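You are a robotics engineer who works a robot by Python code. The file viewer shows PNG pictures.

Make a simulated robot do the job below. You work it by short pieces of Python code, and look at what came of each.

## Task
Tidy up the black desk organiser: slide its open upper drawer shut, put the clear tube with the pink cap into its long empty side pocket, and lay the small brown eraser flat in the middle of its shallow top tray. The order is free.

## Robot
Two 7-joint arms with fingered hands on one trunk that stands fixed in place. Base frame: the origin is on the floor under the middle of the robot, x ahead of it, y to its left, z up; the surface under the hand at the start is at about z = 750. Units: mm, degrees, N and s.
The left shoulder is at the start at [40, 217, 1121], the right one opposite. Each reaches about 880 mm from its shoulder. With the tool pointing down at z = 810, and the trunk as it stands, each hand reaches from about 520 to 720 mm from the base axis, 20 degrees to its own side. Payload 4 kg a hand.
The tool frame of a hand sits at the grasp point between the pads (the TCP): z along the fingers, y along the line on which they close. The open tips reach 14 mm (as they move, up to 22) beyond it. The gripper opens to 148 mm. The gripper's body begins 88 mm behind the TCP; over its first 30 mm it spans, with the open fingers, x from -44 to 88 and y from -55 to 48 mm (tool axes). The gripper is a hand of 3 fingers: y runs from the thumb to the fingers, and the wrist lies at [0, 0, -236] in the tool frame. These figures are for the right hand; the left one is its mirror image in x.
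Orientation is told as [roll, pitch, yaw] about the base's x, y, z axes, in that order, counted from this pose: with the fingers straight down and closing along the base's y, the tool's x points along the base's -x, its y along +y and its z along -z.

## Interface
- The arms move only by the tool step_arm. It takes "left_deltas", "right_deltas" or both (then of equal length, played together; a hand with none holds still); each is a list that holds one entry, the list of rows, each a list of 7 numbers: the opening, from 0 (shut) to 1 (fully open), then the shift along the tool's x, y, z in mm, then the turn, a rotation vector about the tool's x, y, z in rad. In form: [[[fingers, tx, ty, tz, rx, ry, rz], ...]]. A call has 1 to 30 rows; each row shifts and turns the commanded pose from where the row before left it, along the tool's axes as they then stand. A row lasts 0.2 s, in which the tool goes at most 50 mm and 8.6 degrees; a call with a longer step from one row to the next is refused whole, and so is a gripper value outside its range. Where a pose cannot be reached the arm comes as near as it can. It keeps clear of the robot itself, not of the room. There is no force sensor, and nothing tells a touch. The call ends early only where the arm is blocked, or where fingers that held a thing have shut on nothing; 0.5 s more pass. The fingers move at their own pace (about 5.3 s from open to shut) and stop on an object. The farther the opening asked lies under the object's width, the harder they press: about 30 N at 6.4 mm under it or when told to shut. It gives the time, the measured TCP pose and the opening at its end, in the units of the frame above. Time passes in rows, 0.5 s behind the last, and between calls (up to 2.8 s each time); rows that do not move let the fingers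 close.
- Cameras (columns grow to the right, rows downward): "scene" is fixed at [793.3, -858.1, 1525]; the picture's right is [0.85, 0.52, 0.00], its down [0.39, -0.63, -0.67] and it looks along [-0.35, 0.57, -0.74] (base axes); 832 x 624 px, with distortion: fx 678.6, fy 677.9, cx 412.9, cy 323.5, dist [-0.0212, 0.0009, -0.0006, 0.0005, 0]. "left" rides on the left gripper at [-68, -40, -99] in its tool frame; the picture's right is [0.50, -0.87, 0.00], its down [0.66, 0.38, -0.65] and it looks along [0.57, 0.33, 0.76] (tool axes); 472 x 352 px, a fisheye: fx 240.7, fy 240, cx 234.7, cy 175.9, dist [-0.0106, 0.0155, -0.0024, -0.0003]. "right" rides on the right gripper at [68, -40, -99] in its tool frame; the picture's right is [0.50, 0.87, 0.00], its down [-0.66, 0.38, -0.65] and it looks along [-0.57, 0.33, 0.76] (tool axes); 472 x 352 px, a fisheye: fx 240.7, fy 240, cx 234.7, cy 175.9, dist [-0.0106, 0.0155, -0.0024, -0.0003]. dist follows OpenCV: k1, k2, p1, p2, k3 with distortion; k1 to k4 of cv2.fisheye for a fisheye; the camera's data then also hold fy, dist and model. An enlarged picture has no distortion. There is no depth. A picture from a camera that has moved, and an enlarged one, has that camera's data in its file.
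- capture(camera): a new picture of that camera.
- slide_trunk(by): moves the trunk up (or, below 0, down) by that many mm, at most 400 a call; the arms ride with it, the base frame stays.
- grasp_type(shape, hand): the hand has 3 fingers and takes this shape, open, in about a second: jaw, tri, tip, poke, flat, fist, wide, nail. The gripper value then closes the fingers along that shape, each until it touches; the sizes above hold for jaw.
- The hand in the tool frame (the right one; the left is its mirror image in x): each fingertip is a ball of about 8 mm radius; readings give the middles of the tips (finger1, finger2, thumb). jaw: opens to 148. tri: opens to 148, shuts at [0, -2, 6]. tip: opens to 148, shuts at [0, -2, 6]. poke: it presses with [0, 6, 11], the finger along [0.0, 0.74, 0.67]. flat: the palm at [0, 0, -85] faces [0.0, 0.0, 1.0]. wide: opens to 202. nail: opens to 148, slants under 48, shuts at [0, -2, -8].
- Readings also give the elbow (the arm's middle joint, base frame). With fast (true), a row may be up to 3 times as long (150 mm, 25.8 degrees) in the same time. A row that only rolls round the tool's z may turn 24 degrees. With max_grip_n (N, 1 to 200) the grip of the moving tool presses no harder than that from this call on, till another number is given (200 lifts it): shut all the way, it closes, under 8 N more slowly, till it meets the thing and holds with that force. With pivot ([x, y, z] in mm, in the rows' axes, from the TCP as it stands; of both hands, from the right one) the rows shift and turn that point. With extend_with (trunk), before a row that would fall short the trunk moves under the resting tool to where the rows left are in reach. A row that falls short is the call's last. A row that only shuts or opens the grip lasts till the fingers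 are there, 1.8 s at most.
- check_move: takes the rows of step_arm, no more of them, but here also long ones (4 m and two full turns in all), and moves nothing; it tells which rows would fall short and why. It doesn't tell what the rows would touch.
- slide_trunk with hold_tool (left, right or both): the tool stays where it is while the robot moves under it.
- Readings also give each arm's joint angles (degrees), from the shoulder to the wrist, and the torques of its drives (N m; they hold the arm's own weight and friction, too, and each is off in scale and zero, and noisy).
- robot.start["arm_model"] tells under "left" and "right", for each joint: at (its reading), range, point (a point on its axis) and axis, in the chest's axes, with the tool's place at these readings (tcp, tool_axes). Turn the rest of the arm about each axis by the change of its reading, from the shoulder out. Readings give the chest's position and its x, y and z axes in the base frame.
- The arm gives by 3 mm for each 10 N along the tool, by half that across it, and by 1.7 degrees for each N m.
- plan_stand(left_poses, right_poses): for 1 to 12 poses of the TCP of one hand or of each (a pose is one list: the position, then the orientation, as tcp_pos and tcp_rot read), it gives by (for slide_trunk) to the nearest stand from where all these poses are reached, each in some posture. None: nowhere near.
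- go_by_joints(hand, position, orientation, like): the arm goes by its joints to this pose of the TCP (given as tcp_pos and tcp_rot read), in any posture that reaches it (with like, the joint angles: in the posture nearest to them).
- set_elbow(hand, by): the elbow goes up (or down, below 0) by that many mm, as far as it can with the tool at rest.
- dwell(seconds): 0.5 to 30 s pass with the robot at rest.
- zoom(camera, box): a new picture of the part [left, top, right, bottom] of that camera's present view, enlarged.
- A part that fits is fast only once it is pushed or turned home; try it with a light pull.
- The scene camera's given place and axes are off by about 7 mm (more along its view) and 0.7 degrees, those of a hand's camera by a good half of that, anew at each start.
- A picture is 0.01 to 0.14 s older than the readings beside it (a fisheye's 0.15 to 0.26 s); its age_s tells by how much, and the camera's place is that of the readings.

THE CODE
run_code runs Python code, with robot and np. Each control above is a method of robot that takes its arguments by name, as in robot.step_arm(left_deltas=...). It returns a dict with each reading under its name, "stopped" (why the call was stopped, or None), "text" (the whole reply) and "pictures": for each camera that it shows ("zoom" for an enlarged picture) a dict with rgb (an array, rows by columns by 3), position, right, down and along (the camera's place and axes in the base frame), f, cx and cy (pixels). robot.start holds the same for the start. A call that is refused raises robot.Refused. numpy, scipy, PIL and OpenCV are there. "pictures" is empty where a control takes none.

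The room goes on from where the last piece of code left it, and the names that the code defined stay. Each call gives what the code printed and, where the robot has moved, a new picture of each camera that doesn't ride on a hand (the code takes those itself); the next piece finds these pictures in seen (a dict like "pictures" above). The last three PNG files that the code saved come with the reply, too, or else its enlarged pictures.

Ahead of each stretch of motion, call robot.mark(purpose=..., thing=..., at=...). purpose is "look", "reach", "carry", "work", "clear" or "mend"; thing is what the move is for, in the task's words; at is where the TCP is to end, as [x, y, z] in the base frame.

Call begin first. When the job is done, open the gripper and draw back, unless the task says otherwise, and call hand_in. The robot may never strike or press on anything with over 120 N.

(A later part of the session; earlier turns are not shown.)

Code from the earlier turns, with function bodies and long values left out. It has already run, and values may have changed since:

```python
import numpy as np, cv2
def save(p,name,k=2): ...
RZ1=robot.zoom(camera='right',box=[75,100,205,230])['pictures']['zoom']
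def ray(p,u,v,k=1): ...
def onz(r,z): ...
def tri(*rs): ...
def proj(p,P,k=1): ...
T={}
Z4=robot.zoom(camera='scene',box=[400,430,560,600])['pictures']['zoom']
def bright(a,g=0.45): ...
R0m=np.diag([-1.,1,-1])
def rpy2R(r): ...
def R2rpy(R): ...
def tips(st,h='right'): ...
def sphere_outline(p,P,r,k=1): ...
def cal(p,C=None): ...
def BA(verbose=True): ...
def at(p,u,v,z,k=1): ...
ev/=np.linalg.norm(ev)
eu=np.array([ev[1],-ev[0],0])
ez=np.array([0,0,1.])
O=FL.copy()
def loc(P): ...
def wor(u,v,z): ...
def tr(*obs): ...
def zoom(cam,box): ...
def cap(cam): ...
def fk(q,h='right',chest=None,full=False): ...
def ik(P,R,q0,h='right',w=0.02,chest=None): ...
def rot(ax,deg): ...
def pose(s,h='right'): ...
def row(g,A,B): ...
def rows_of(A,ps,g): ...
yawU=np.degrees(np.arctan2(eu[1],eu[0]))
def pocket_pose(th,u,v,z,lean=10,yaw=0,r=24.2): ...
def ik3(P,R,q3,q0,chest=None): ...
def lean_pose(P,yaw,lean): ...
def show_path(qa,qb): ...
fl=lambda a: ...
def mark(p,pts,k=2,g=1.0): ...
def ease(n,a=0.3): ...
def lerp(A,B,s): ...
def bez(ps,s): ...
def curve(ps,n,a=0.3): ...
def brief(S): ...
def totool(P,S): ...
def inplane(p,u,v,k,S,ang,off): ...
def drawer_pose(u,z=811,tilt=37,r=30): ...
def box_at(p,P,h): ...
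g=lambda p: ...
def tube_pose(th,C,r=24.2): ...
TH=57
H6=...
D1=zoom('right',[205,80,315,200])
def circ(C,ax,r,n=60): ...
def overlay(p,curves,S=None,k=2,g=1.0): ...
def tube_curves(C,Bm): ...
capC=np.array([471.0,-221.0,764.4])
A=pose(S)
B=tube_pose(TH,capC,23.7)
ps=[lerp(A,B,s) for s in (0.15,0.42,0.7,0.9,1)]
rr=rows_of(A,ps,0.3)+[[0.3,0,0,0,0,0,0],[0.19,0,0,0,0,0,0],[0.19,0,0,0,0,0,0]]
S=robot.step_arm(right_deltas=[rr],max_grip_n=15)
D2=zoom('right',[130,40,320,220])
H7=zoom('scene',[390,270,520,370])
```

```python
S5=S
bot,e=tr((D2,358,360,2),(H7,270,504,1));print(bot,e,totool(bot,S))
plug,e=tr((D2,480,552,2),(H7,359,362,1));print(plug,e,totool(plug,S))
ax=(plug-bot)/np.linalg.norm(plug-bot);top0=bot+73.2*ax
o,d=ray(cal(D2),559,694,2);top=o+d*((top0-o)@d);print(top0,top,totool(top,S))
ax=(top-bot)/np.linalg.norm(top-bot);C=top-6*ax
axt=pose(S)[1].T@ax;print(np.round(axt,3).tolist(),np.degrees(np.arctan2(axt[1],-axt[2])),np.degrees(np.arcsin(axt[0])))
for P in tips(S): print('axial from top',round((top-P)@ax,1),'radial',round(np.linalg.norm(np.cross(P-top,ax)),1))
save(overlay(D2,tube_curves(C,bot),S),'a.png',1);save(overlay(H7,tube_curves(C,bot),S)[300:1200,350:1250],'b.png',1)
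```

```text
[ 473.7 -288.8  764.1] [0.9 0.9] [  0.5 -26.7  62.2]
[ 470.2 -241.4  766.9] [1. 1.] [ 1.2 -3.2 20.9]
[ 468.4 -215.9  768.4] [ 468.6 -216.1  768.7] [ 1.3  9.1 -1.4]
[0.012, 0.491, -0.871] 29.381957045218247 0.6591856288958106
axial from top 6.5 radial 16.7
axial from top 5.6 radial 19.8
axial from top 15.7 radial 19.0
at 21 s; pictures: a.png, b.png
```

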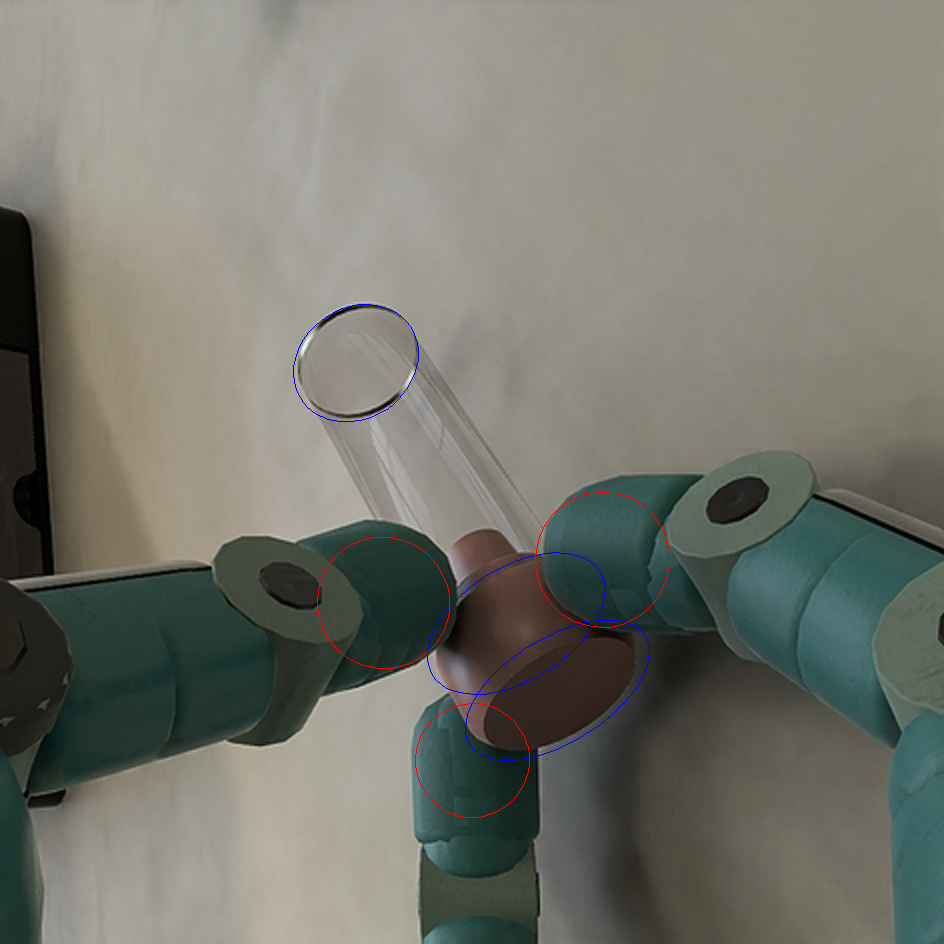

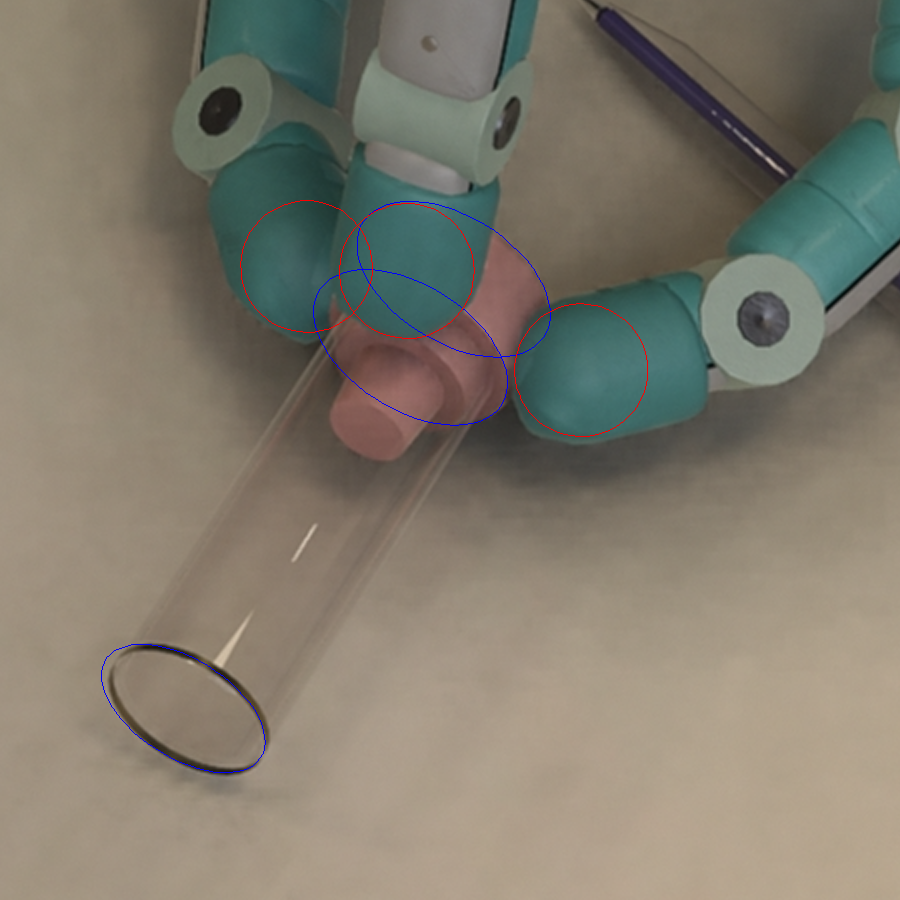

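```python
A=pose(S);B=(A[0]+[2,-6,42],rot(A[1][:,0],-5)@A[1]);print(R2rpy(B[1]))
ps=[lerp(A,B,s) for s in (0.05,0.22,0.5,0.8,1)]
robot.mark(purpose='carry',thing='clear tube with the pink cap',at=fl(wor(55,-22,850)))
S=robot.step_arm(right_deltas=[rows_of(A,ps,0.19)],max_grip_n=5);brief(S)
D3=zoom('right',[130,40,320,220]);save(D3,'a.png');H8=zoom('scene',[390,255,520,355]);save(H8,'b.png',1)
```

```text
[-52.   -0.1   3.3]
stopped None t 22.3
right_tcp_pos [472.6, -229.3, 816.4]
right_tcp_rot [-52.0, 0.1, 3.1]
right_grip_width 29.0
right_fingertips [[19.7, 10.9, 5.3], [-20.1, 10.7, 6.4], [-0.4, -21.6, 5.1]]
right_joint angles [96.5, 9.4, -130.7, 96.3, -139.7, 126.8, 127.7]
right_joint torques [20.61, 1.1, 3.38, -1.04, -0.12, 0.49, -0.07]
right_elbow [405.6, -251.8, 1141.8]
chest position [5.9, 0.4, 1118.4]
tips [[452.8, -227.8, 804.6], [492.6, -226.7, 804.0], [474.0, -246.6, 830.3]]
tips local [[-247.3, 114.4, 804.6], [-214.7, 137.2, 804.0], [-219.3, 110.4, 830.3]]
at 22 s; pictures: scene, a.png, b.png
```

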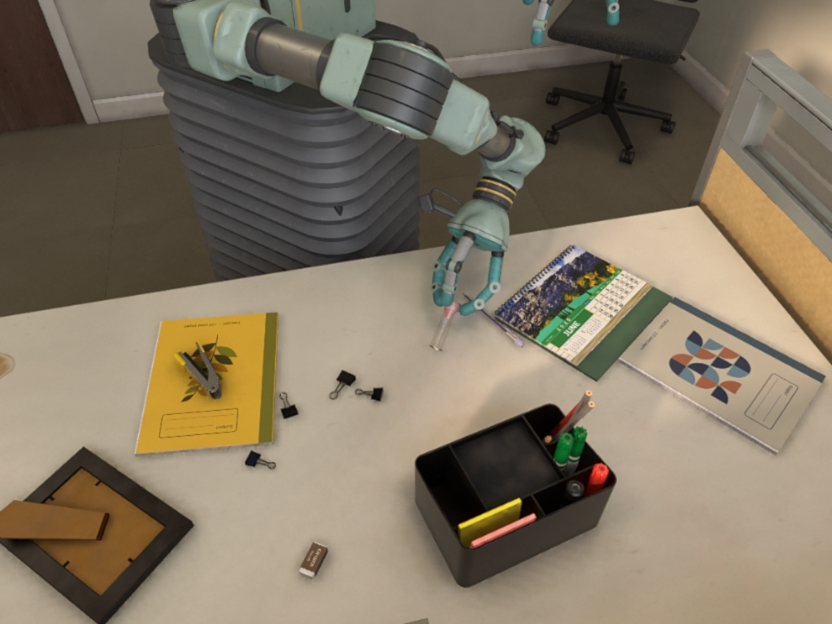

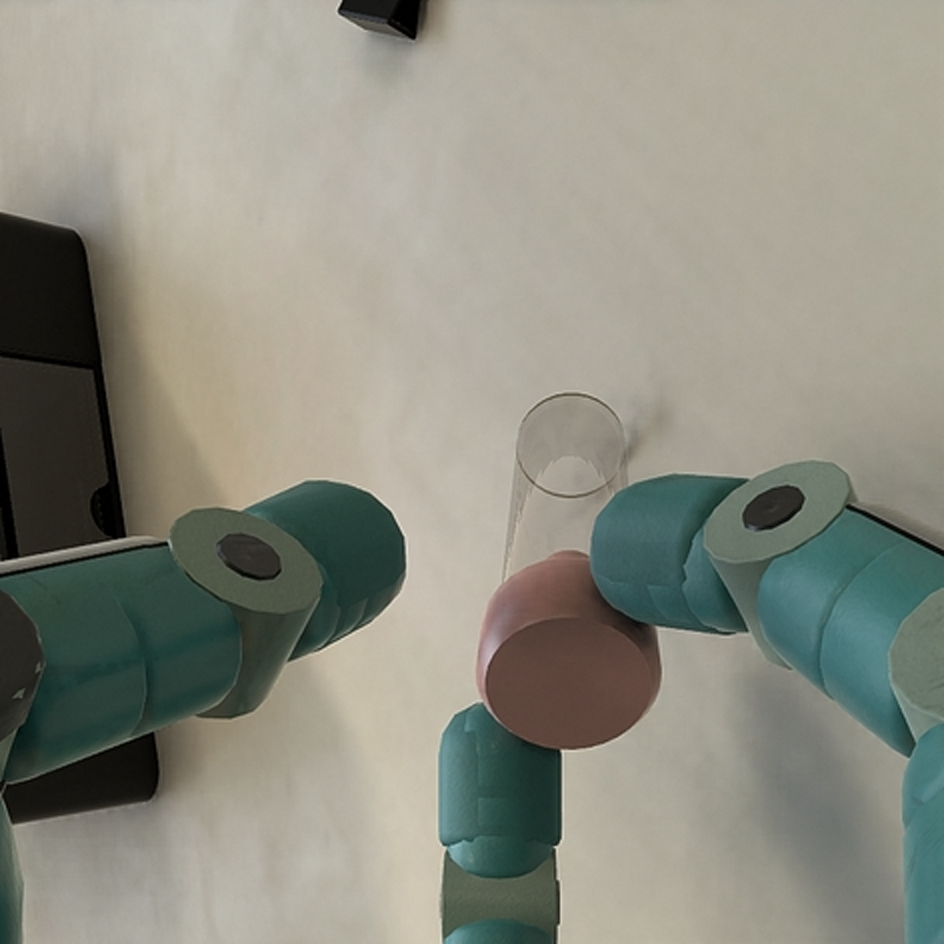

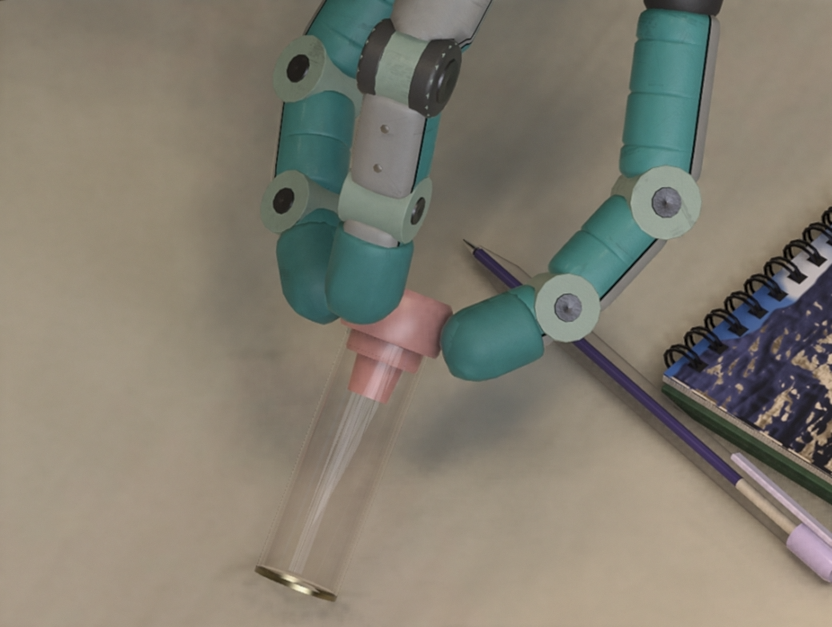

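```python
S6=S
bot,e=tr((D3,570,444,2),(H8,296,583,1));print(bot,e,totool(bot,S))
o,d=ray(cal(D3),569,683,2)
# cap top on the plane of the tube's axis as the scene camera sees it
o2,d2=ray(cal(H8),296,583);_,d3=ray(cal(H8),383,358);n=np.cross(d2,d3);top=o+d*((o2-o)@n)/(d@n)
print(top,totool(top,S),np.linalg.norm(top-bot))
ax=(top-bot)/np.linalg.norm(top-bot);C=top-6*ax
axt=pose(S)[1].T@ax;print(np.round(axt,3).tolist(),np.degrees(np.arctan2(axt[1],-axt[2])),np.degrees(np.arcsin(axt[0])))
for P in tips(S): print('axial from top',round((top-P)@ax,1),'radial',round(np.linalg.norm(np.cross(P-top,ax)),1),'from bottom',round((P-bot)@ax,1))
save(overlay(D3,tube_curves(C,bot),S),'a.png',1);save(overlay(H8,tube_curves(C,bot),S)[350:1250,350:1250],'b.png',1)
```

```text
[ 475.1 -278.3  759.9] [0.5 0.5] [ 0.  14.3 73.4]
[ 472.3 -223.5  806.7] [-0.  11.2  1.4] 72.12718533794903
[-0.001, -0.043, -0.999] -2.4385803194921403 -0.058478836826794965
axial from top 3.9 radial 19.7 from bottom 68.2
axial from top 5.0 radial 20.1 from bottom 67.2
axial from top 2.3 radial 32.9 from bottom 69.8
at 22 s; pictures: a.png, b.png
```

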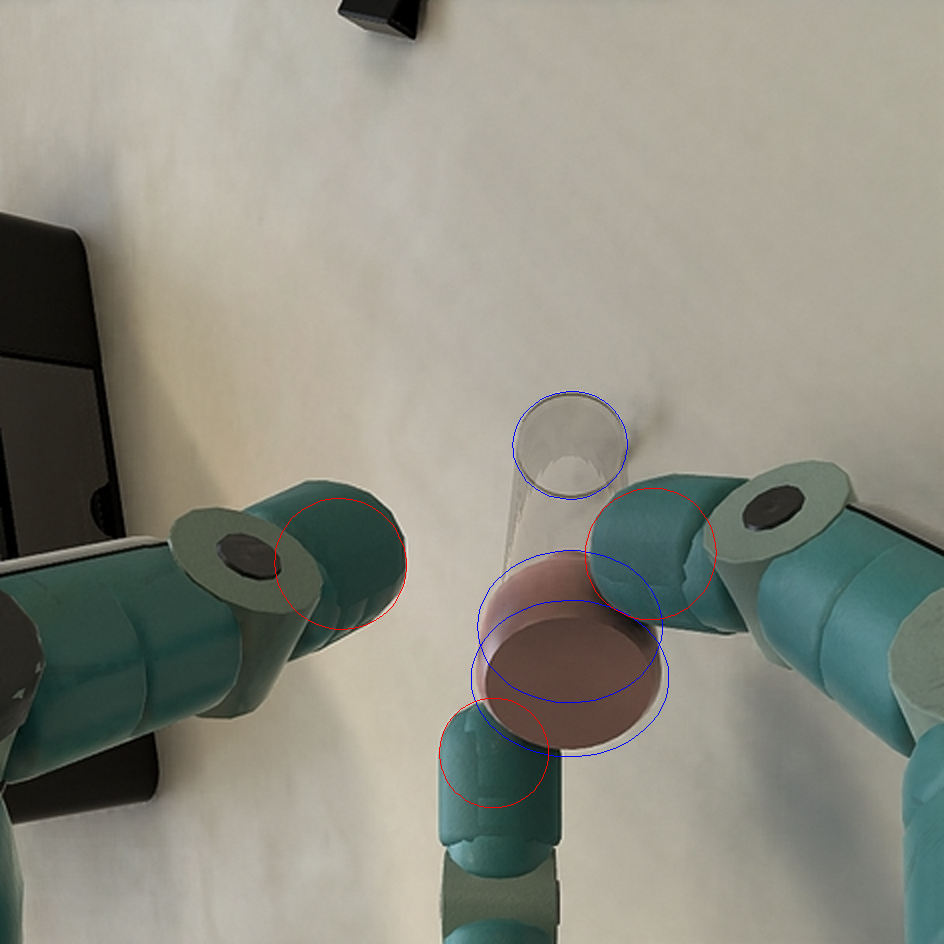

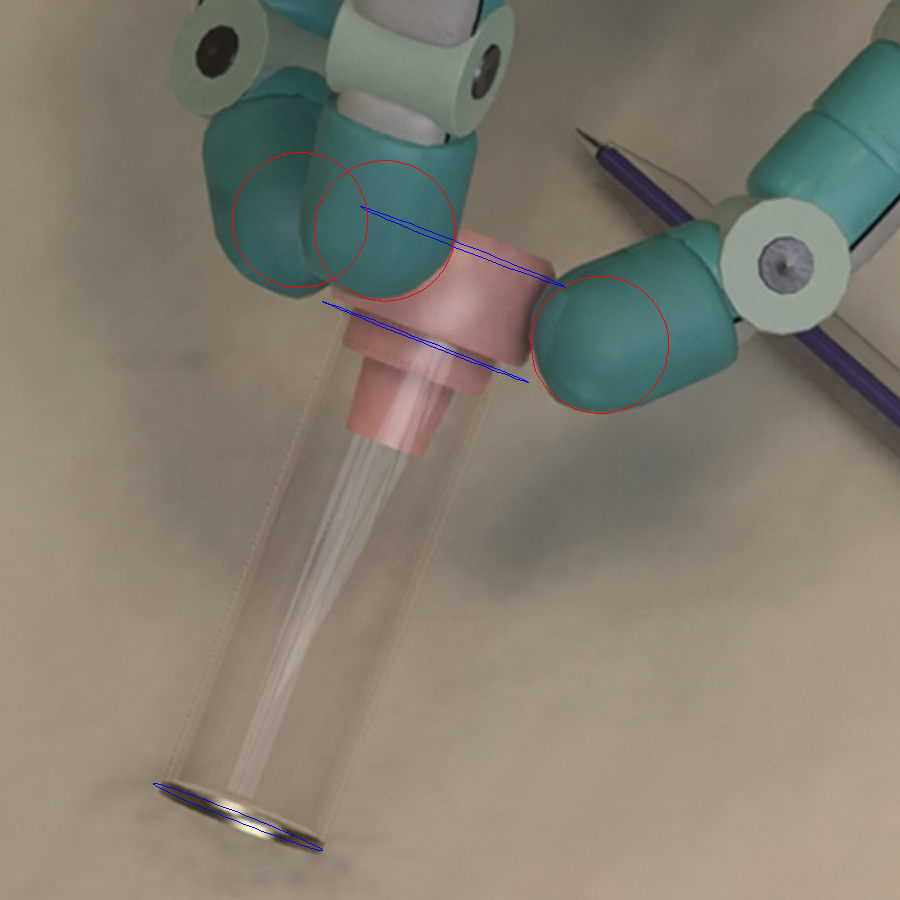

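```python
ZT=839.3
for n,a in {'FL':(Z4,303,54),'div_back':(Z4,441,300),'outer wall a':(Z4,186,140),'outer wall m':(Z4,250,256),'outer wall b':(Z4,316,366),'front a':(Z4,205,90)}.items():
    print('S',n,loc(at(*a,ZT)))
for n,a in {'FL':(RZ1,519,359),'div_back':(RZ1,312,464),'outer wall a':(RZ1,380,267),'outer wall b':(RZ1,203,375),'front a':(RZ1,450,285)}.items():
    print('R',n,loc(at(*a,ZT,2)))
def hand_pts(r):
    out=[]
    for i,ang in enumerate((30,150,-90)):
        e=np.array([np.cos(np.radians(ang)),np.sin(np.radians(ang)),0])
        rd=np.interp(r,[8,24,30,82],[26,40.5,45,78]);zd=np.interp(r,[8,24,30,82],[-9,-11,-12,-16.5])
        rm=np.interp(r,[8,24,30,82],[45,53.5,55.5,66]);zm=np.interp(r,[8,24,30,82],[-41,-43.3,-44,-48])
        if i==2: rd-=4;zd-=4
        J=[(r,6,8.2),(rd,zd,9.5),(rm,zm,11),(38,-88,11)]
        for a,b in zip(J[:-1],J[1:]):
            for s in np.linspace(0,1,8):
                x=np.array(a)*(1-s)+np.array(b)*s;out.append(list(e*x[0]+ez*x[1])+[x[2],i])
    return np.array(out)
t=np.linspace(0,np.pi/2,8)
wall=[(-1.8,1),(-1.8,-33)]+[(11.2-13*np.cos(a),-33-13*np.sin(a)) for a in t]+[(97,-44.5),(97,0),(-1.8,1)]
W=np.vstack([np.linspace(a,b,60) for a,b in zip(wall[:-1],wall[1:])])
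def clear(P,R,r):
    hp=hand_pts(r);X=np.array([loc(P+R@h[:3]) for h in hp])
    dh=np.linalg.norm(X[:,None,:2]-W[None],axis=2).min(1)-1
    d=np.hypot(np.maximum(dh,0),np.maximum(0,X[:,2]-ZT))-hp[:,3]
    return np.array([d[hp[:,4]==i].min() for i in range(3)])
PIN=np.array([0,10.5,5.7])
def pocket_pose(u,v,z,lam=15,lean=3,yaw=3):
    R=rot(ev,-lean)@rot(ez,yawU-yaw)@rot([1,0,0],lam)@R0m
    return wor(u,v,z)-R@PIN,R
for lam in (10,16,22):
  for z in (822,826):
    for v in (-26,-28,-30):
        P,R=pocket_pose(48.5,v,z,lam)
        print(lam,z,v,clear(P,R,22),clear(P,R,26),round(np.linalg.norm(P-236*R[:,2]-[41,-214,1119])))
A=pose(S)
for lean in (0,2,4):
    print(lean,robot.check_move(right_deltas=[rows_of(A,[pocket_pose(48,-28,922,16,lean),pocket_pose(48,-28,822,16,lean)],0.19)])['text'])
```

```text
S FL [  0.2   0.9 839.3]
S div_back [ 93.6  -0.9 839.3]
S outer wall a [ 12.6 -46.5 839.3]
S outer wall m [ 56.6 -46.  839.3]
S outer wall b [ 96.4 -44.2 839.3]
S front a [ -1.2 -33.3 839.3]
R FL [ -3.4  -0.2 839.3]
R div_back [ 92.7   0.1 839.3]
R outer wall a [ 11.5 -46.4 839.3]
R outer wall b [ 95.4 -43.5 839.3]
R front a [ -3.5 -31.5 839.3]
10 822 -26 [3.9 5.3 3.4] [1.7 2.7 7.3] 636
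10 822 -28 [3.9 5.3 5.4] [1.7 2.7 9.3] 636
10 822 -30 [3.9 5.3 7.4] [ 1.7  2.7 11.3] 636
10 826 -26 [5.5 6.5 3.4] [3.4 4.3 7.3] 636
10 826 -28 [5.5 6.5 5.4] [3.4 4.3 9.3] 636
10 826 -30 [5.5 5.4 7.4] [ 3.4  4.3 11.3] 636
16 822 -26 [4.  5.6 2.6] [1.8 3.1 6.4] 636
16 822 -28 [4.  5.6 4.6] [1.8 3.1 8.4] 636
16 822 -30 [4.  5.4 6.6] [ 1.8  3.1 10.4] 636
16 826 -26 [5.6 6.8 2.6] [3.5 4.8 6.4] 635
16 826 -28 [5.6 6.8 4.6] [3.5 4.8 8.4] 635
16 826 -30 [5.6 5.4 6.6] [ 3.5  4.8 10.4] 635
22 822 -26 [3.9 5.7 1.4] [1.8 3.3 5.1] 636
22 822 -28 [3.9 5.8 3.4] [1.8 3.3 7.1] 637
22 822 -30 [3.9 4.7 5.4] [1.8 3.3 9.1] 637
22 826 -26 [5.6 7.  1.4] [3.5 5.2 5.1] 636
22 826 -28 [5.6 6.9 3.4] [3.5 5.2 7.1] 636
22 826 -30 [5.6 4.9 5.4] [3.5 5.2 9.1] 636
0 every row is in reach
right fingertips at the last pose, as now bent (base frame): [[606.0, -498.0, 822.0], [638.0, -521.0, 822.0], [602.0, -535.0, 814.0]]
2 every row is in reach
right fingertips at the last pose, as now bent (base frame): [[606.0, -497.0, 822.0], [638.0, -521.0, 823.0], [603.0, -535.0, 814.0]]
4 every row is in reach
right fingertips at the last pose, as now bent (base frame): [[606.0, -498.0, 821.0], [638.0, -521.0, 824.0], [603.0, -535.0, 814.0]]
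at 22 s; pictures: scene
```

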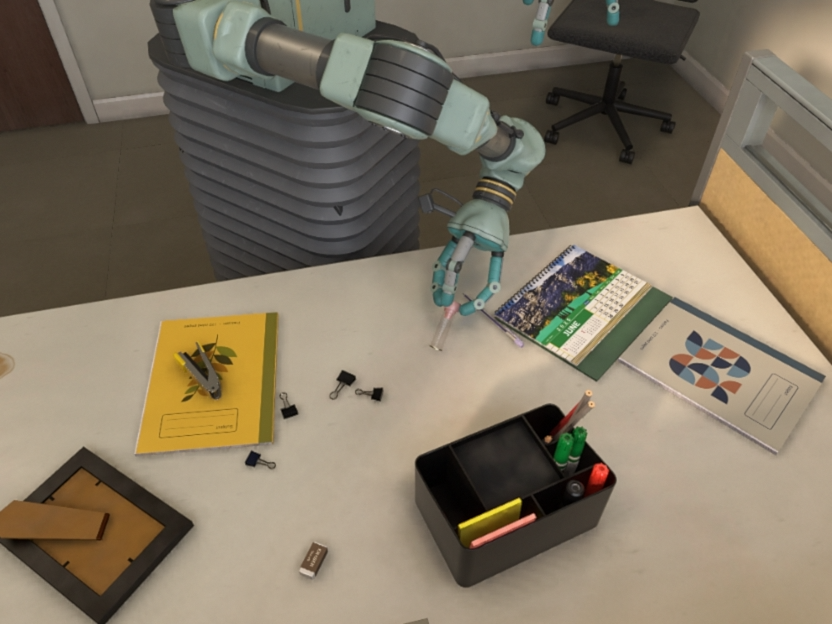

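```python
A=pose(S);B=pocket_pose(47,-28.5,920,10,3,2)
pin=lambda X:(X[0]+X[1]@PIN,X[1])
unpin=lambda X:(X[0]-X[1]@PIN,X[1])
a,b=pin(A),pin(B)
ps=[unpin(x) for x in curve([a,(a[0]+[2,-55,75],lerp(a,b,0.6)[1]),(wor(-90,0,945),lerp(a,b,0.93)[1]),b],19)]
for p in ps: print(loc(pin(p)[0]),R2rpy(p[1]))
rr=rows_of(A,ps,0.19)
c=robot.check_move(right_deltas=[rr])['text'];print(c)
ok=all(loc(pin(p)[0])[2]>918 for p in ps if loc(pin(p)[0])[0]>-30)
print(ok)
if c.startswith('every') and ok:
    robot.mark(purpose='carry',thing='clear tube with the pink cap',at=fl(pocket_pose(47,-28.5,822,10,3,2)[0]))
    S=robot.step_arm(right_deltas=[rr],max_grip_n=7);brief(S)
    R5=cap('right');D4=zoom('right',[130,20,380,250]);save(bright(D4,0.6),'a.png');H9=zoom('scene',[390,380,560,540]);save(bright(H9,0.7),'b.png',1)
```

```text
[-230.5  124.8  806.1] [-51.3  -0.2   2.7]
[-229.   122.7  809.5] [-49.7  -0.8   1.8]
[-226.3  119.3  814.8] [-47.3  -1.7   0.4]
[-222.2  114.4  822.1] [-43.9  -2.8  -1.6]
[-216.1  107.7  831.5] [-39.5  -4.   -4.2]
[-207.4   99.1  842.9] [-34.4  -5.2  -7.4]
[-196.8   89.4  854.6] [-29.   -6.1 -10.7]
[-183.9   78.7  866.5] [-23.7  -6.6 -14.1]
[-168.4   66.9  878.5] [-18.3  -6.9 -17.5]
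[-149.5   53.8  890.5] [-12.9  -6.9 -20.9]
[-126.2   39.3  902.2] [ -7.5  -6.5 -24.4]
[-97.6  23.4 912.8] [ -2.3  -5.8 -27.6]
[-66.7   8.5 920.4] [  2.   -5.  -30.3]
[-34.9  -4.6 924.6] [  5.3  -4.3 -32.3]
[ -7.1 -14.2 925.4] [  7.5  -3.7 -33.7]
[ 15.3 -20.9 924.3] [  8.8  -3.4 -34.4]
[ 31.8 -25.1 922.4] [  9.6  -3.2 -34.9]
[ 42.4 -27.5 920.8] [ 10.   -3.  -35.1]
[ 47.  -28.5 920. ] [ 10.1  -3.  -35.2]
every row is in reach
right fingertips at the last pose, as now bent (base frame): [[605.0, -498.0, 919.0], [636.0, -520.0, 921.0], [601.0, -536.0, 915.0]]
True
stopped None t 27.6
right_tcp_pos [613.6, -518.1, 923.8]
right_tcp_rot [10.5, -2.9, -35.3]
right_grip_width 29.3
right_fingertips [[19.7, 10.9, 5.3], [-18.1, 9.7, 6.0], [-0.4, -21.6, 5.1]]
right_joint angles [96.7, 47.7, -97.6, 37.8, -108.6, 102.0, 82.8]
right_joint torques [19.58, -0.1, 3.33, -0.75, 0.1, 0.03, -0.15]
right_elbow [303.2, -464.4, 1145.8]
chest position [3.9, 0.0, 1120.2]
tips [[604.4, -497.3, 919.6], [634.7, -520.0, 920.6], [602.6, -535.2, 914.9]]
tips local [[27.2, -27.9, 919.6], [64.9, -30.3, 920.6], [46.3, -60.6, 914.9]]
at 28 s; pictures: scene, a.png, b.png
```

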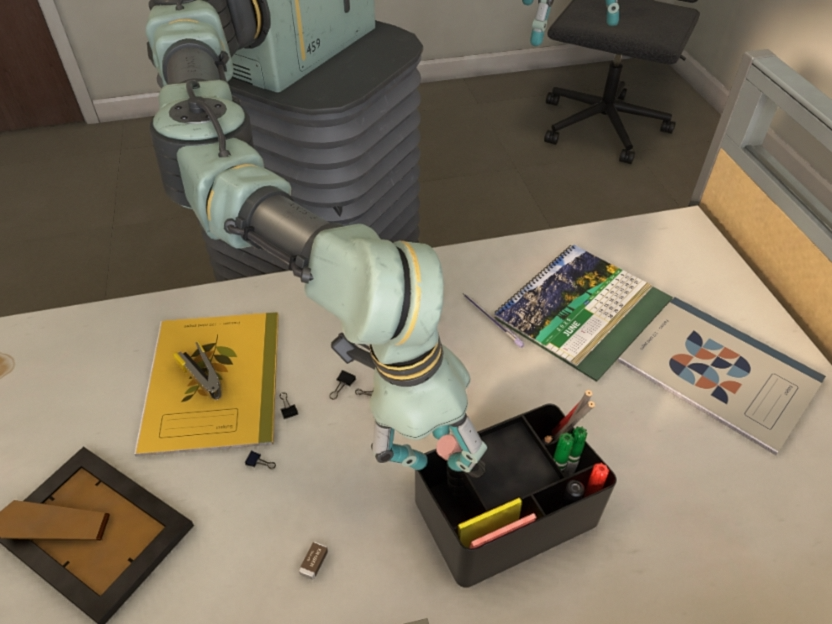

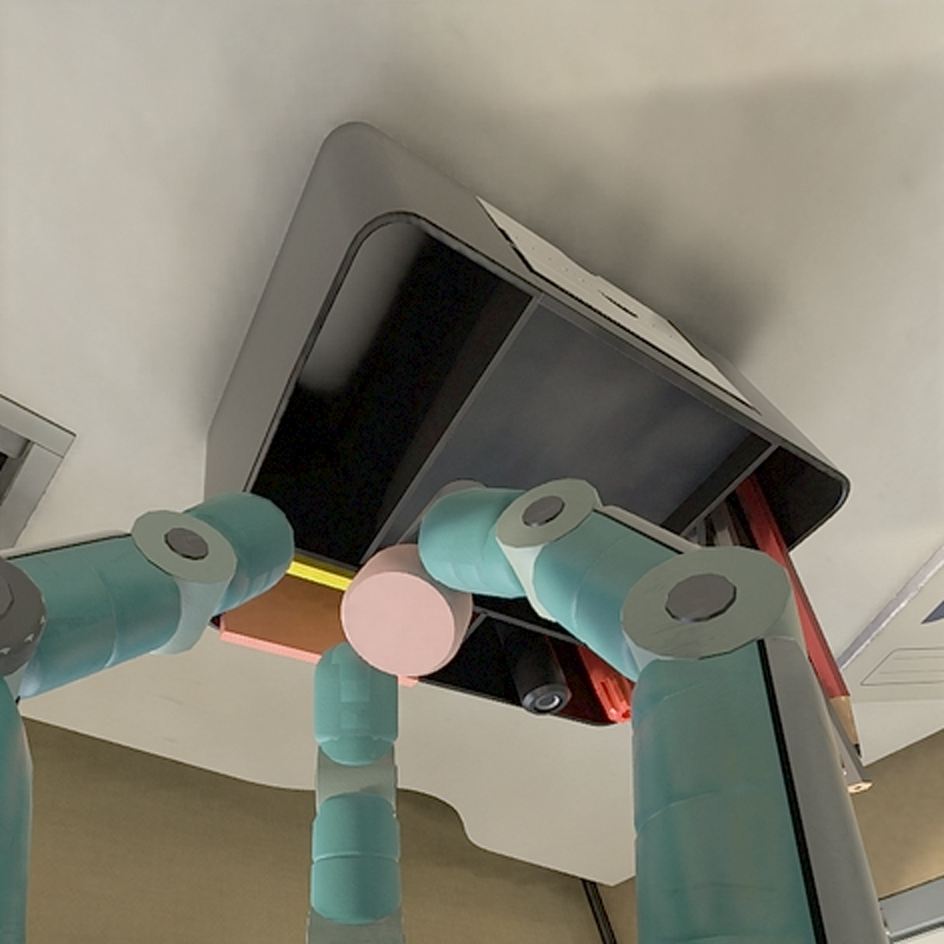

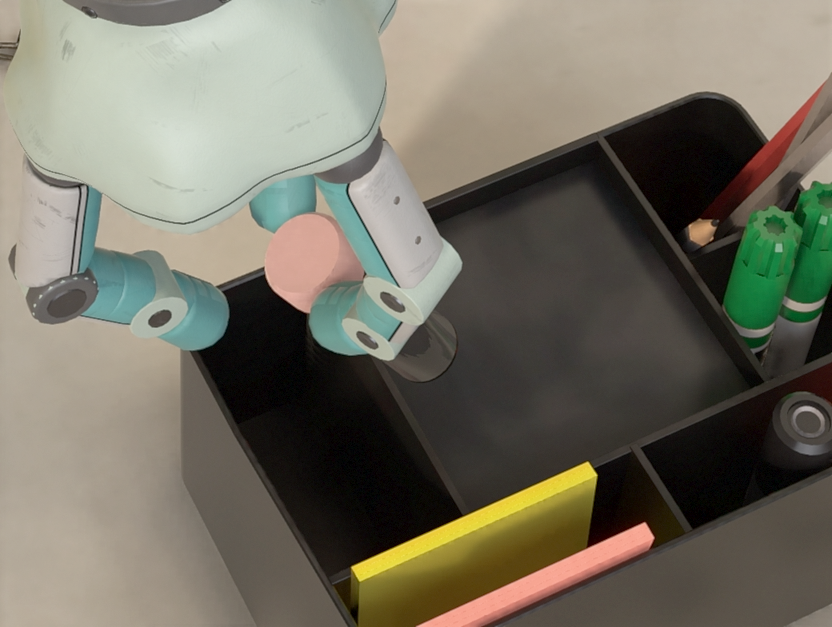

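```python
S7=S
top,e=tr((D4,398,621,2),(H9,309,253,1));print(loc(top),e,totool(top,S))
o,d=ray(cal(H9),421,346);w=o-top;bq=w@d;t=-bq+np.sqrt(bq*bq-(w@w-73.2**2));bot=o+t*d;print(loc(bot),totool(bot,S))
ax=(top-bot)/np.linalg.norm(top-bot);C=top-6*ax
axt=pose(S)[1].T@ax;print(np.round(axt,3).tolist(),np.degrees(np.arctan2(axt[1],-axt[2])),np.degrees(np.arcsin(axt[0])))
print('world tilt v',np.degrees(np.arctan2(-ax@ev,ax[2])),'u',np.degrees(np.arctan2(-ax@eu,ax[2])))
for P in tips(S): print('axial from top',round((top-P)@ax,1),'radial',round(np.linalg.norm(np.cross(P-top,ax)),1),'from bottom',round((P-bot)@ax,1))
rim=[np.array([wor(u,v,ZT) for u,v in wall])]
save(overlay(D4,tube_curves(C,bot)+rim,S,g=0.6),'a.png',1);save(overlay(H9,tube_curves(C,bot)+rim,S,g=0.6)[350:1250,300:1250],'b.png',1)
```

```text
[ 46.  -29.1 922.5] [1.4 1.4] [ 0.7 10.7  3.3]
[ 51.5   7.4 859.3] [-0.2 35.3 72.2]
[0.013, -0.336, -0.942] -19.63079380897952 0.749806270578422
world tilt v 30.062625978965908 u 4.969351615297965
axial from top 1.7 radial 19.0 from bottom 71.5
axial from top 2.5 radial 18.9 from bottom 70.7
axial from top -9.1 radial 31.1 from bottom 82.3
at 28 s; pictures: a.png, b.png
```

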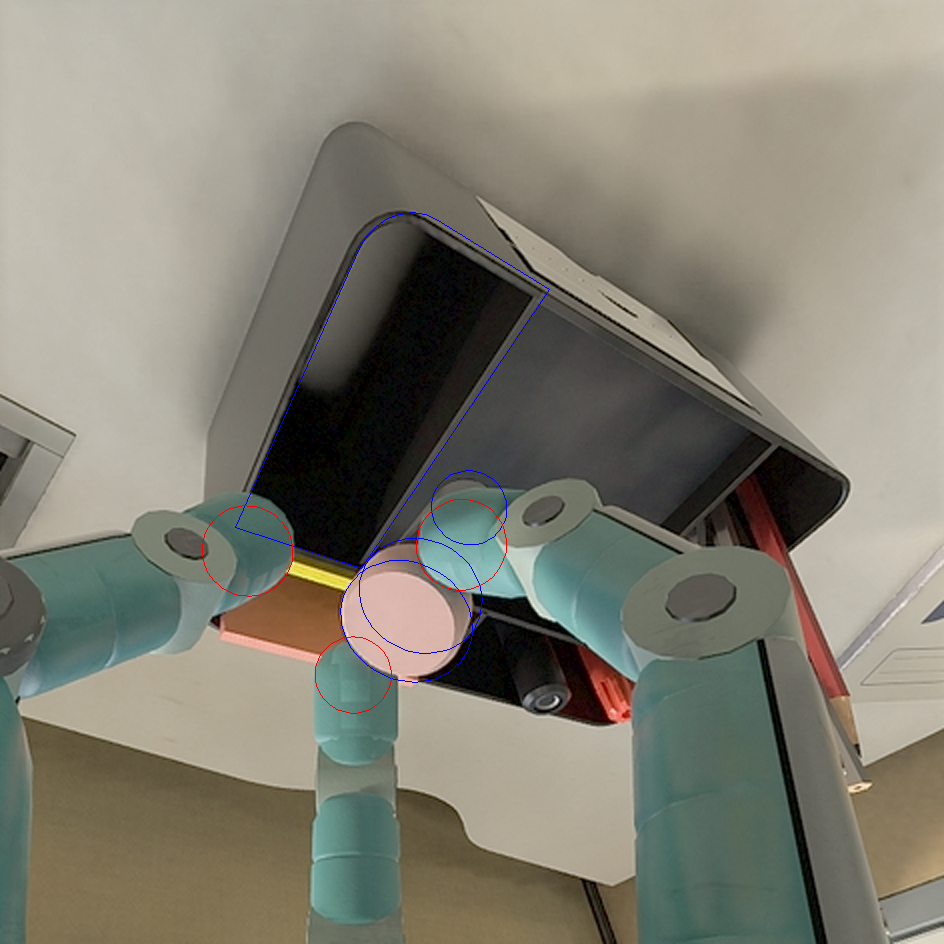

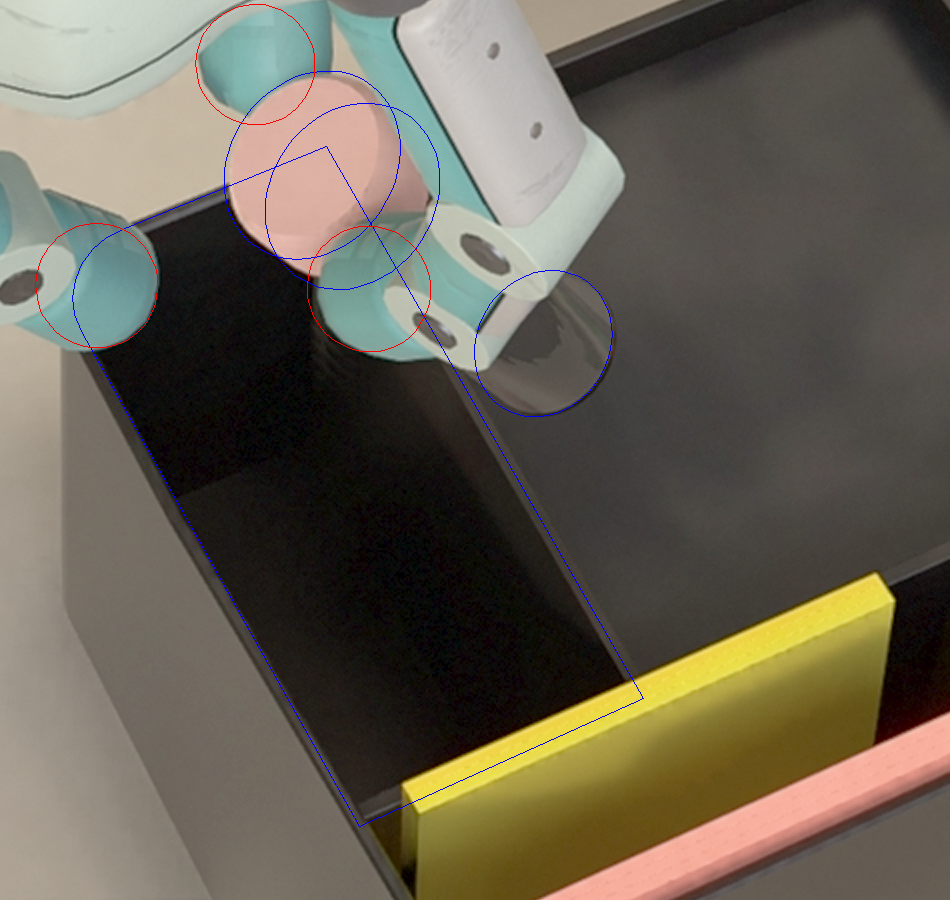

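```python
def on_mid(p,u,v,k,S):
    o,d=ray(cal(p),u,v,k);Pt,Rt=pose(S);o=Rt.T@(o-Pt);d=Rt.T@d;f=np.array(S['right_fingertips']);m=(f[0]+f[1])/2
    X=o+d*(m[0]-o[0])/d[0];return X-m
print(on_mid(D2,559,694,2,S5),on_mid(D3,569,683,2,S6),on_mid(D4,398,621,2,S7))
print(on_mid(D2,358,360,2,S5),on_mid(D3,570,444,2,S6),on_mid(D4,465,515,2,S7))
wall=[(-1.5,0),(-1.5,-33)]+[(11.5-13*np.cos(a),-33.2-13*np.sin(a)) for a in np.linspace(0,np.pi/2,8)]+[(95.8,-44.5),(95.8,-1.2),(-1.5,0)]
W=np.vstack([np.linspace(a,b,60) for a,b in zip(wall[:-1],wall[1:])])
for lam in (-10,-14,-18):
  for z in (823,):
    for v in (-26,-28,-30):
        P,R=pocket_pose(48.5,v,z,lam,2,1)
        print(lam,z,v,clear(P,R,22),clear(P,R,25.5),round(np.linalg.norm(P-236*R[:,2]-[41,-214,1119])))
A=pose(S)
for lean in (1,2,3):
    print(lean,robot.check_move(right_deltas=[rows_of(A,[pocket_pose(48,-28,912,-16,lean,1),pocket_pose(48,-28,822,-16,lean,1)],0.19)])['text'])
```

```text
[ 0.   4.1 -2.9] [-0.   0.5 -4.2] [-0.  -1.1 -2.6]
[  0.  -32.8  62.5] [-0.   3.8 69.6] [-0.  22.3 58.7]
-10 823 -26 [0.9 2.2 3.4] [-0.1  0.4  6.8] 651
-10 823 -28 [2.6 2.5 5.4] [1.2 0.4 8.8] 651
-10 823 -30 [3.  2.5 7.4] [ 1.2  0.4 10.8] 650
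-14 823 -26 [-1.1  0.7  2.9] [-2.1 -0.6  6.3] 655
-14 823 -28 [0.7 2.2 4.9] [-0.5 -0.1  8.3] 654
-14 823 -30 [2.5 2.2 6.9] [ 0.7 -0.1 10.3] 654
-18 823 -26 [-3.  -1.1  2.3] [-4.1 -2.2  5.6] 659
-18 823 -28 [-1.2  0.4  4.3] [-2.4 -0.6  7.6] 658
-18 823 -30 [0.6 1.6 6.3] [-0.6 -0.4  9.6] 658
1 right hand would fall short: row 1, 2 (row 1: the arm is stretched; short by 2.0 mm and 7.0 degrees; no clear posture reaches the last pose from here; it does with the tool turned by [-8.0, -12.0, 4.0] degrees about the base axes; with extend_with the robot looks for a place from which the rows are in reach)
right fingertips at the last pose, as now bent (base frame): [[606.0, -499.0, 821.0], [637.0, -521.0, 822.0], [604.0, -535.0, 832.0]]
2 right hand would fall short: row 1, 2 (row 1: the arm is stretched; short by 2.0 mm and 3.0 degrees; no clear posture reaches the last pose from here; it does with the tool turned by [-8.0, -12.0, 4.0] degrees about the base axes; with extend_with the robot looks for a place from which the rows are in reach)
right fingertips at the last pose, as now bent (base frame): [[606.0, -499.0, 821.0], [637.0, -521.0, 823.0], [603.0, -535.0, 832.0]]
3 right hand would fall short: row 2 (row 2: the arm is stretched; short by 11.0 mm and 0.0 degrees; the last pose is in reach with the trunk moved by -50.0 mm; with extend_with the robot looks for a place from which the rows are in reach)
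right fingertips at the last pose, as now bent (base frame): [[606.0, -499.0, 821.0], [637.0, -521.0, 823.0], [603.0, -535.0, 832.0]]
at 28 s; pictures: scene
```

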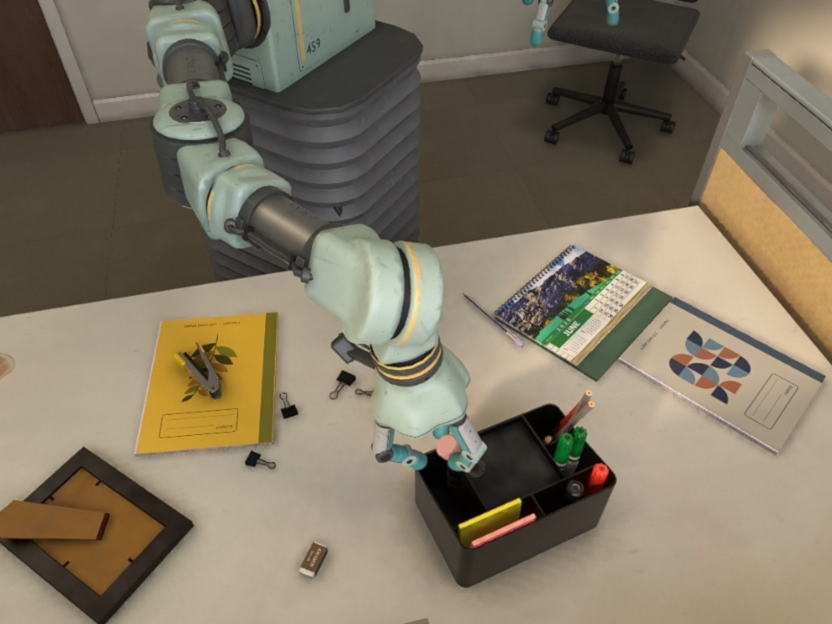

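```python
PIN=np.array([0.8,10.3,5.7])
for u in (47,48,49):
    P,R=pocket_pose(u,-29,825,-11,4.5,0);print(u,clear(P,R,22),clear(P,R,25.5),round(np.linalg.norm(P-236*R[:,2]-[41,-214,1119])))
A=pose(S);a=pin(A);B=pocket_pose(47.5,-29,852,-11,4.5,0);b=pin(B)
sr=[0.08,0.3,0.56,0.8,0.95,1,1,1,1,1,1];sp=[0.0,0.01,0.03,0.08,0.17,0.32,0.5,0.68,0.84,0.95,1]
ps=[unpin((lerp(a,b,p)[0],lerp(a,b,r)[1])) for p,r in zip(sp,sr)]
botT=np.array([0,34.5,71.5])
for p in ps: print(loc(p[0]+p[1]@botT))
c=robot.check_move(right_deltas=[rows_of(A,ps+[pocket_pose(47.5,-29,822,-11,4.5,0)],0.19)])['text'];print(c)
if c.startswith('every'):
    robot.mark(purpose='carry',thing='clear tube with the pink cap',at=fl(pocket_pose(47.5,-29,825,-11,4.5,0)[0]))
    S=robot.step_arm(right_deltas=[rows_of(A,ps,0.19)]);brief(S)
    D5=zoom('right',[110,0,380,260]);H10=zoom('scene',[395,430,535,560])
    rim=[np.array([wor(u,v,ZT) for u,v in wall])]
    save(overlay(D5,rim,S,g=0.55),'a.png',1);save(overlay(H10,rim,S,k=1,g=0.6),'b.png',1)
```

```text
47 [1.4 5.3 6.1] [-0.4  3.1  9.5] 640
48 [2.3 4.5 6.1] [0.4 2.2 9.6] 641
49 [3.2 3.5 6.1] [1.3 1.2 9.6] 642
[ 51.2   4.7 858.8]
[ 51.5  -0.5 855.6]
[ 51.8  -6.8 851.8]
[ 52.1 -12.8 846.7]
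[ 52.4 -16.6 839.8]
[ 52.7 -17.9 829.3]
[ 53.  -17.9 817.1]
[ 53.3 -17.8 804.8]
[ 53.5 -17.8 794. ]
[ 53.7 -17.8 786.5]
[ 53.7 -17.8 783.1]
every row is in reach
right fingertips at the last pose, as now bent (base frame): [[606.0, -499.0, 820.0], [637.0, -521.0, 824.0], [603.0, -536.0, 829.0]]
stopped None t 30.6
right_tcp_pos [617.3, -518.0, 859.9]
right_tcp_rot [-11.1, -4.7, -33.2]
right_grip_width 29.3
right_fingertips [[19.7, 10.9, 5.3], [-19.3, 10.4, 6.0], [-0.4, -21.6, 5.1]]
right_joint angles [92.1, 37.5, -107.0, 33.8, -119.2, 101.0, 89.1]
right_joint torques [20.95, 1.02, 2.32, -1.77, -0.23, -0.14, -0.12]
right_elbow [349.7, -416.6, 1122.8]
chest position [4.2, 0.3, 1120.2]
tips [[606.7, -499.5, 851.0], [638.9, -521.3, 853.6], [605.5, -536.8, 859.1]]
tips local [[30.2, -28.5, 851.0], [69.1, -29.1, 853.6], [49.7, -60.4, 859.1]]
at 31 s; pictures: scene, a.png, b.png
```

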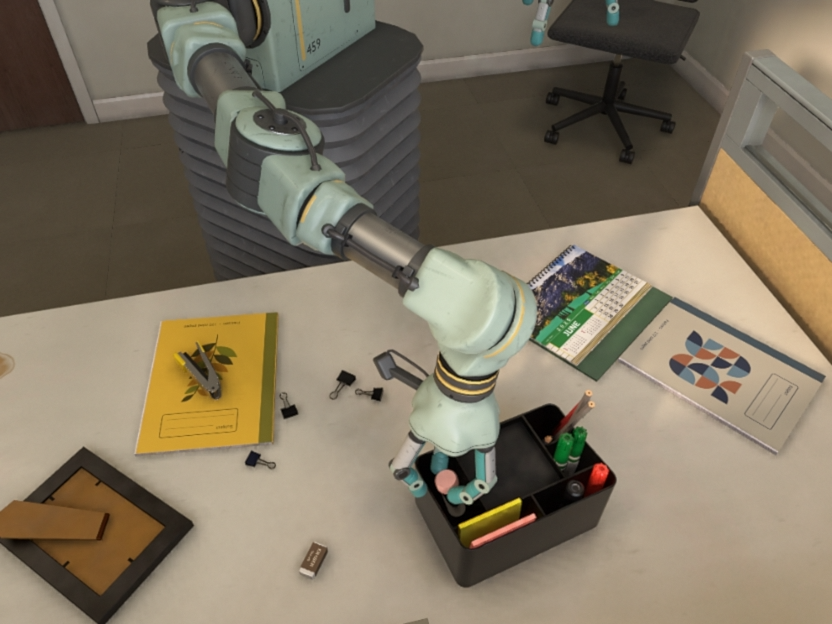

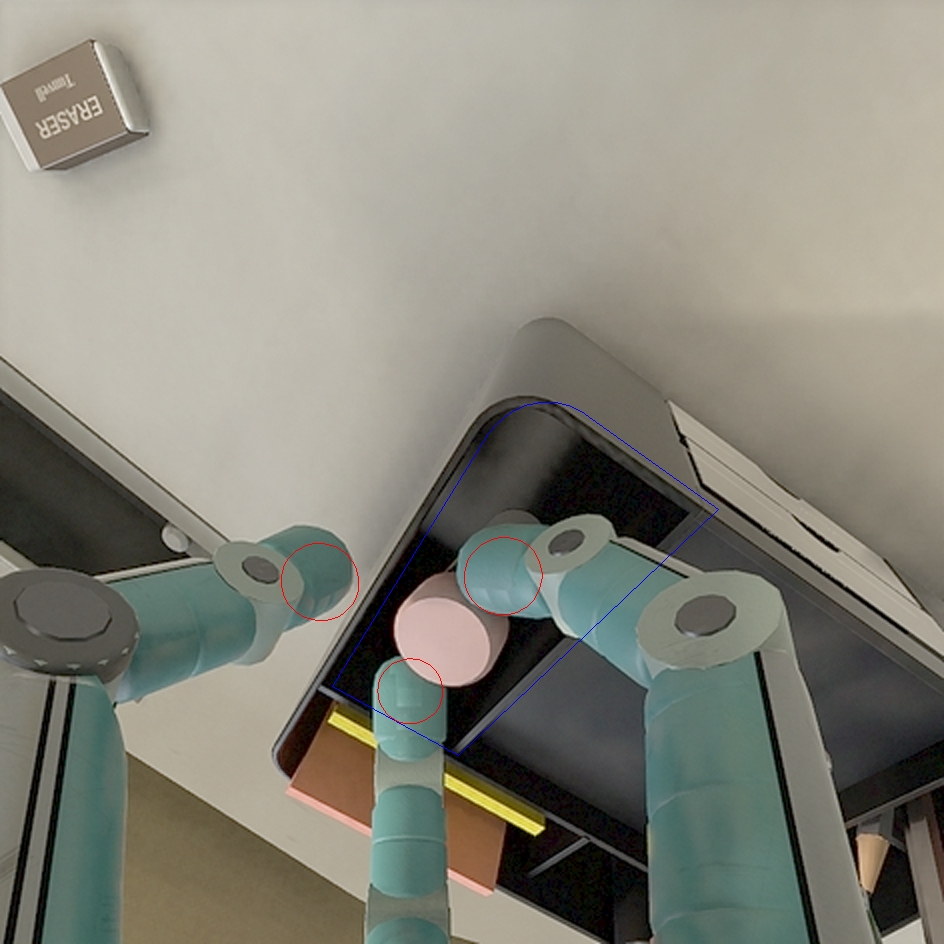

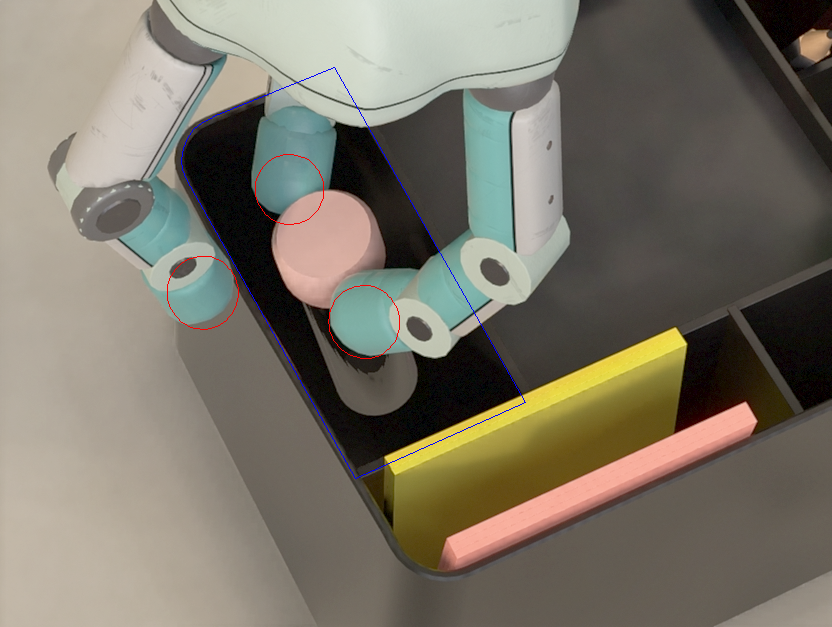

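```python
S8=S
E1=zoom('right',[105,15,190,95])
o,d=ray(cal(Z4),232,214); t=(-0.5-(o-O)@eu)/(d@eu); print('pocket floor',loc(o+t*d))
print(on_mid(D5,445,641,2,S))
A=pose(S);B=(A[0]-0.7*ev-28.5*ez,A[1])
ps=[lerp(A,B,s) for s in (0.12,0.35,0.6,0.8,0.93,1)]
c=robot.check_move(right_deltas=[rows_of(A,ps,0.19)])['text'];print(c)
if c.startswith('every'):
    robot.mark(purpose='carry',thing='clear tube with the pink cap',at=fl(B[0]))
    S=robot.step_arm(right_deltas=[rows_of(A,ps,0.19)]);brief(S)
    D6=zoom('right',[110,0,380,260]);H11=zoom('scene',[395,430,535,560])
    save(overlay(D6,rim,S,g=0.55),'a.png',1);save(overlay(H11,rim,S,k=1,g=0.6),'b.png',1)
```

```text
pocket floor [ -0.5 -22.5 753.2]
[ 0.  -2.1 -2.3]
every row is in reach
right fingertips at the last pose, as now bent (base frame): [[605.0, -500.0, 822.0], [637.0, -521.0, 825.0], [603.0, -537.0, 831.0]]
stopped None t 32.4
right_tcp_pos [616.3, -518.4, 831.0]
right_tcp_rot [-11.1, -4.6, -33.3]
right_grip_width 29.3
right_fingertips [[19.4, 8.9, 6.2], [-19.3, 10.4, 6.0], [-0.4, -21.6, 5.1]]
right_joint angles [88.7, 36.9, -105.7, 32.2, -118.4, 97.8, 90.2]
right_joint torques [20.64, 0.82, 2.34, -2.27, -0.13, 0.07, -0.18]
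right_elbow [348.8, -410.1, 1105.6]
chest position [4.2, 0.4, 1120.2]
tips [[604.8, -501.8, 821.7], [637.9, -521.7, 824.7], [604.5, -537.2, 830.2]]
tips local [[30.0, -31.5, 821.7], [68.5, -30.1, 824.7], [49.1, -61.3, 830.2]]
at 32 s; pictures: scene, a.png, b.png
```

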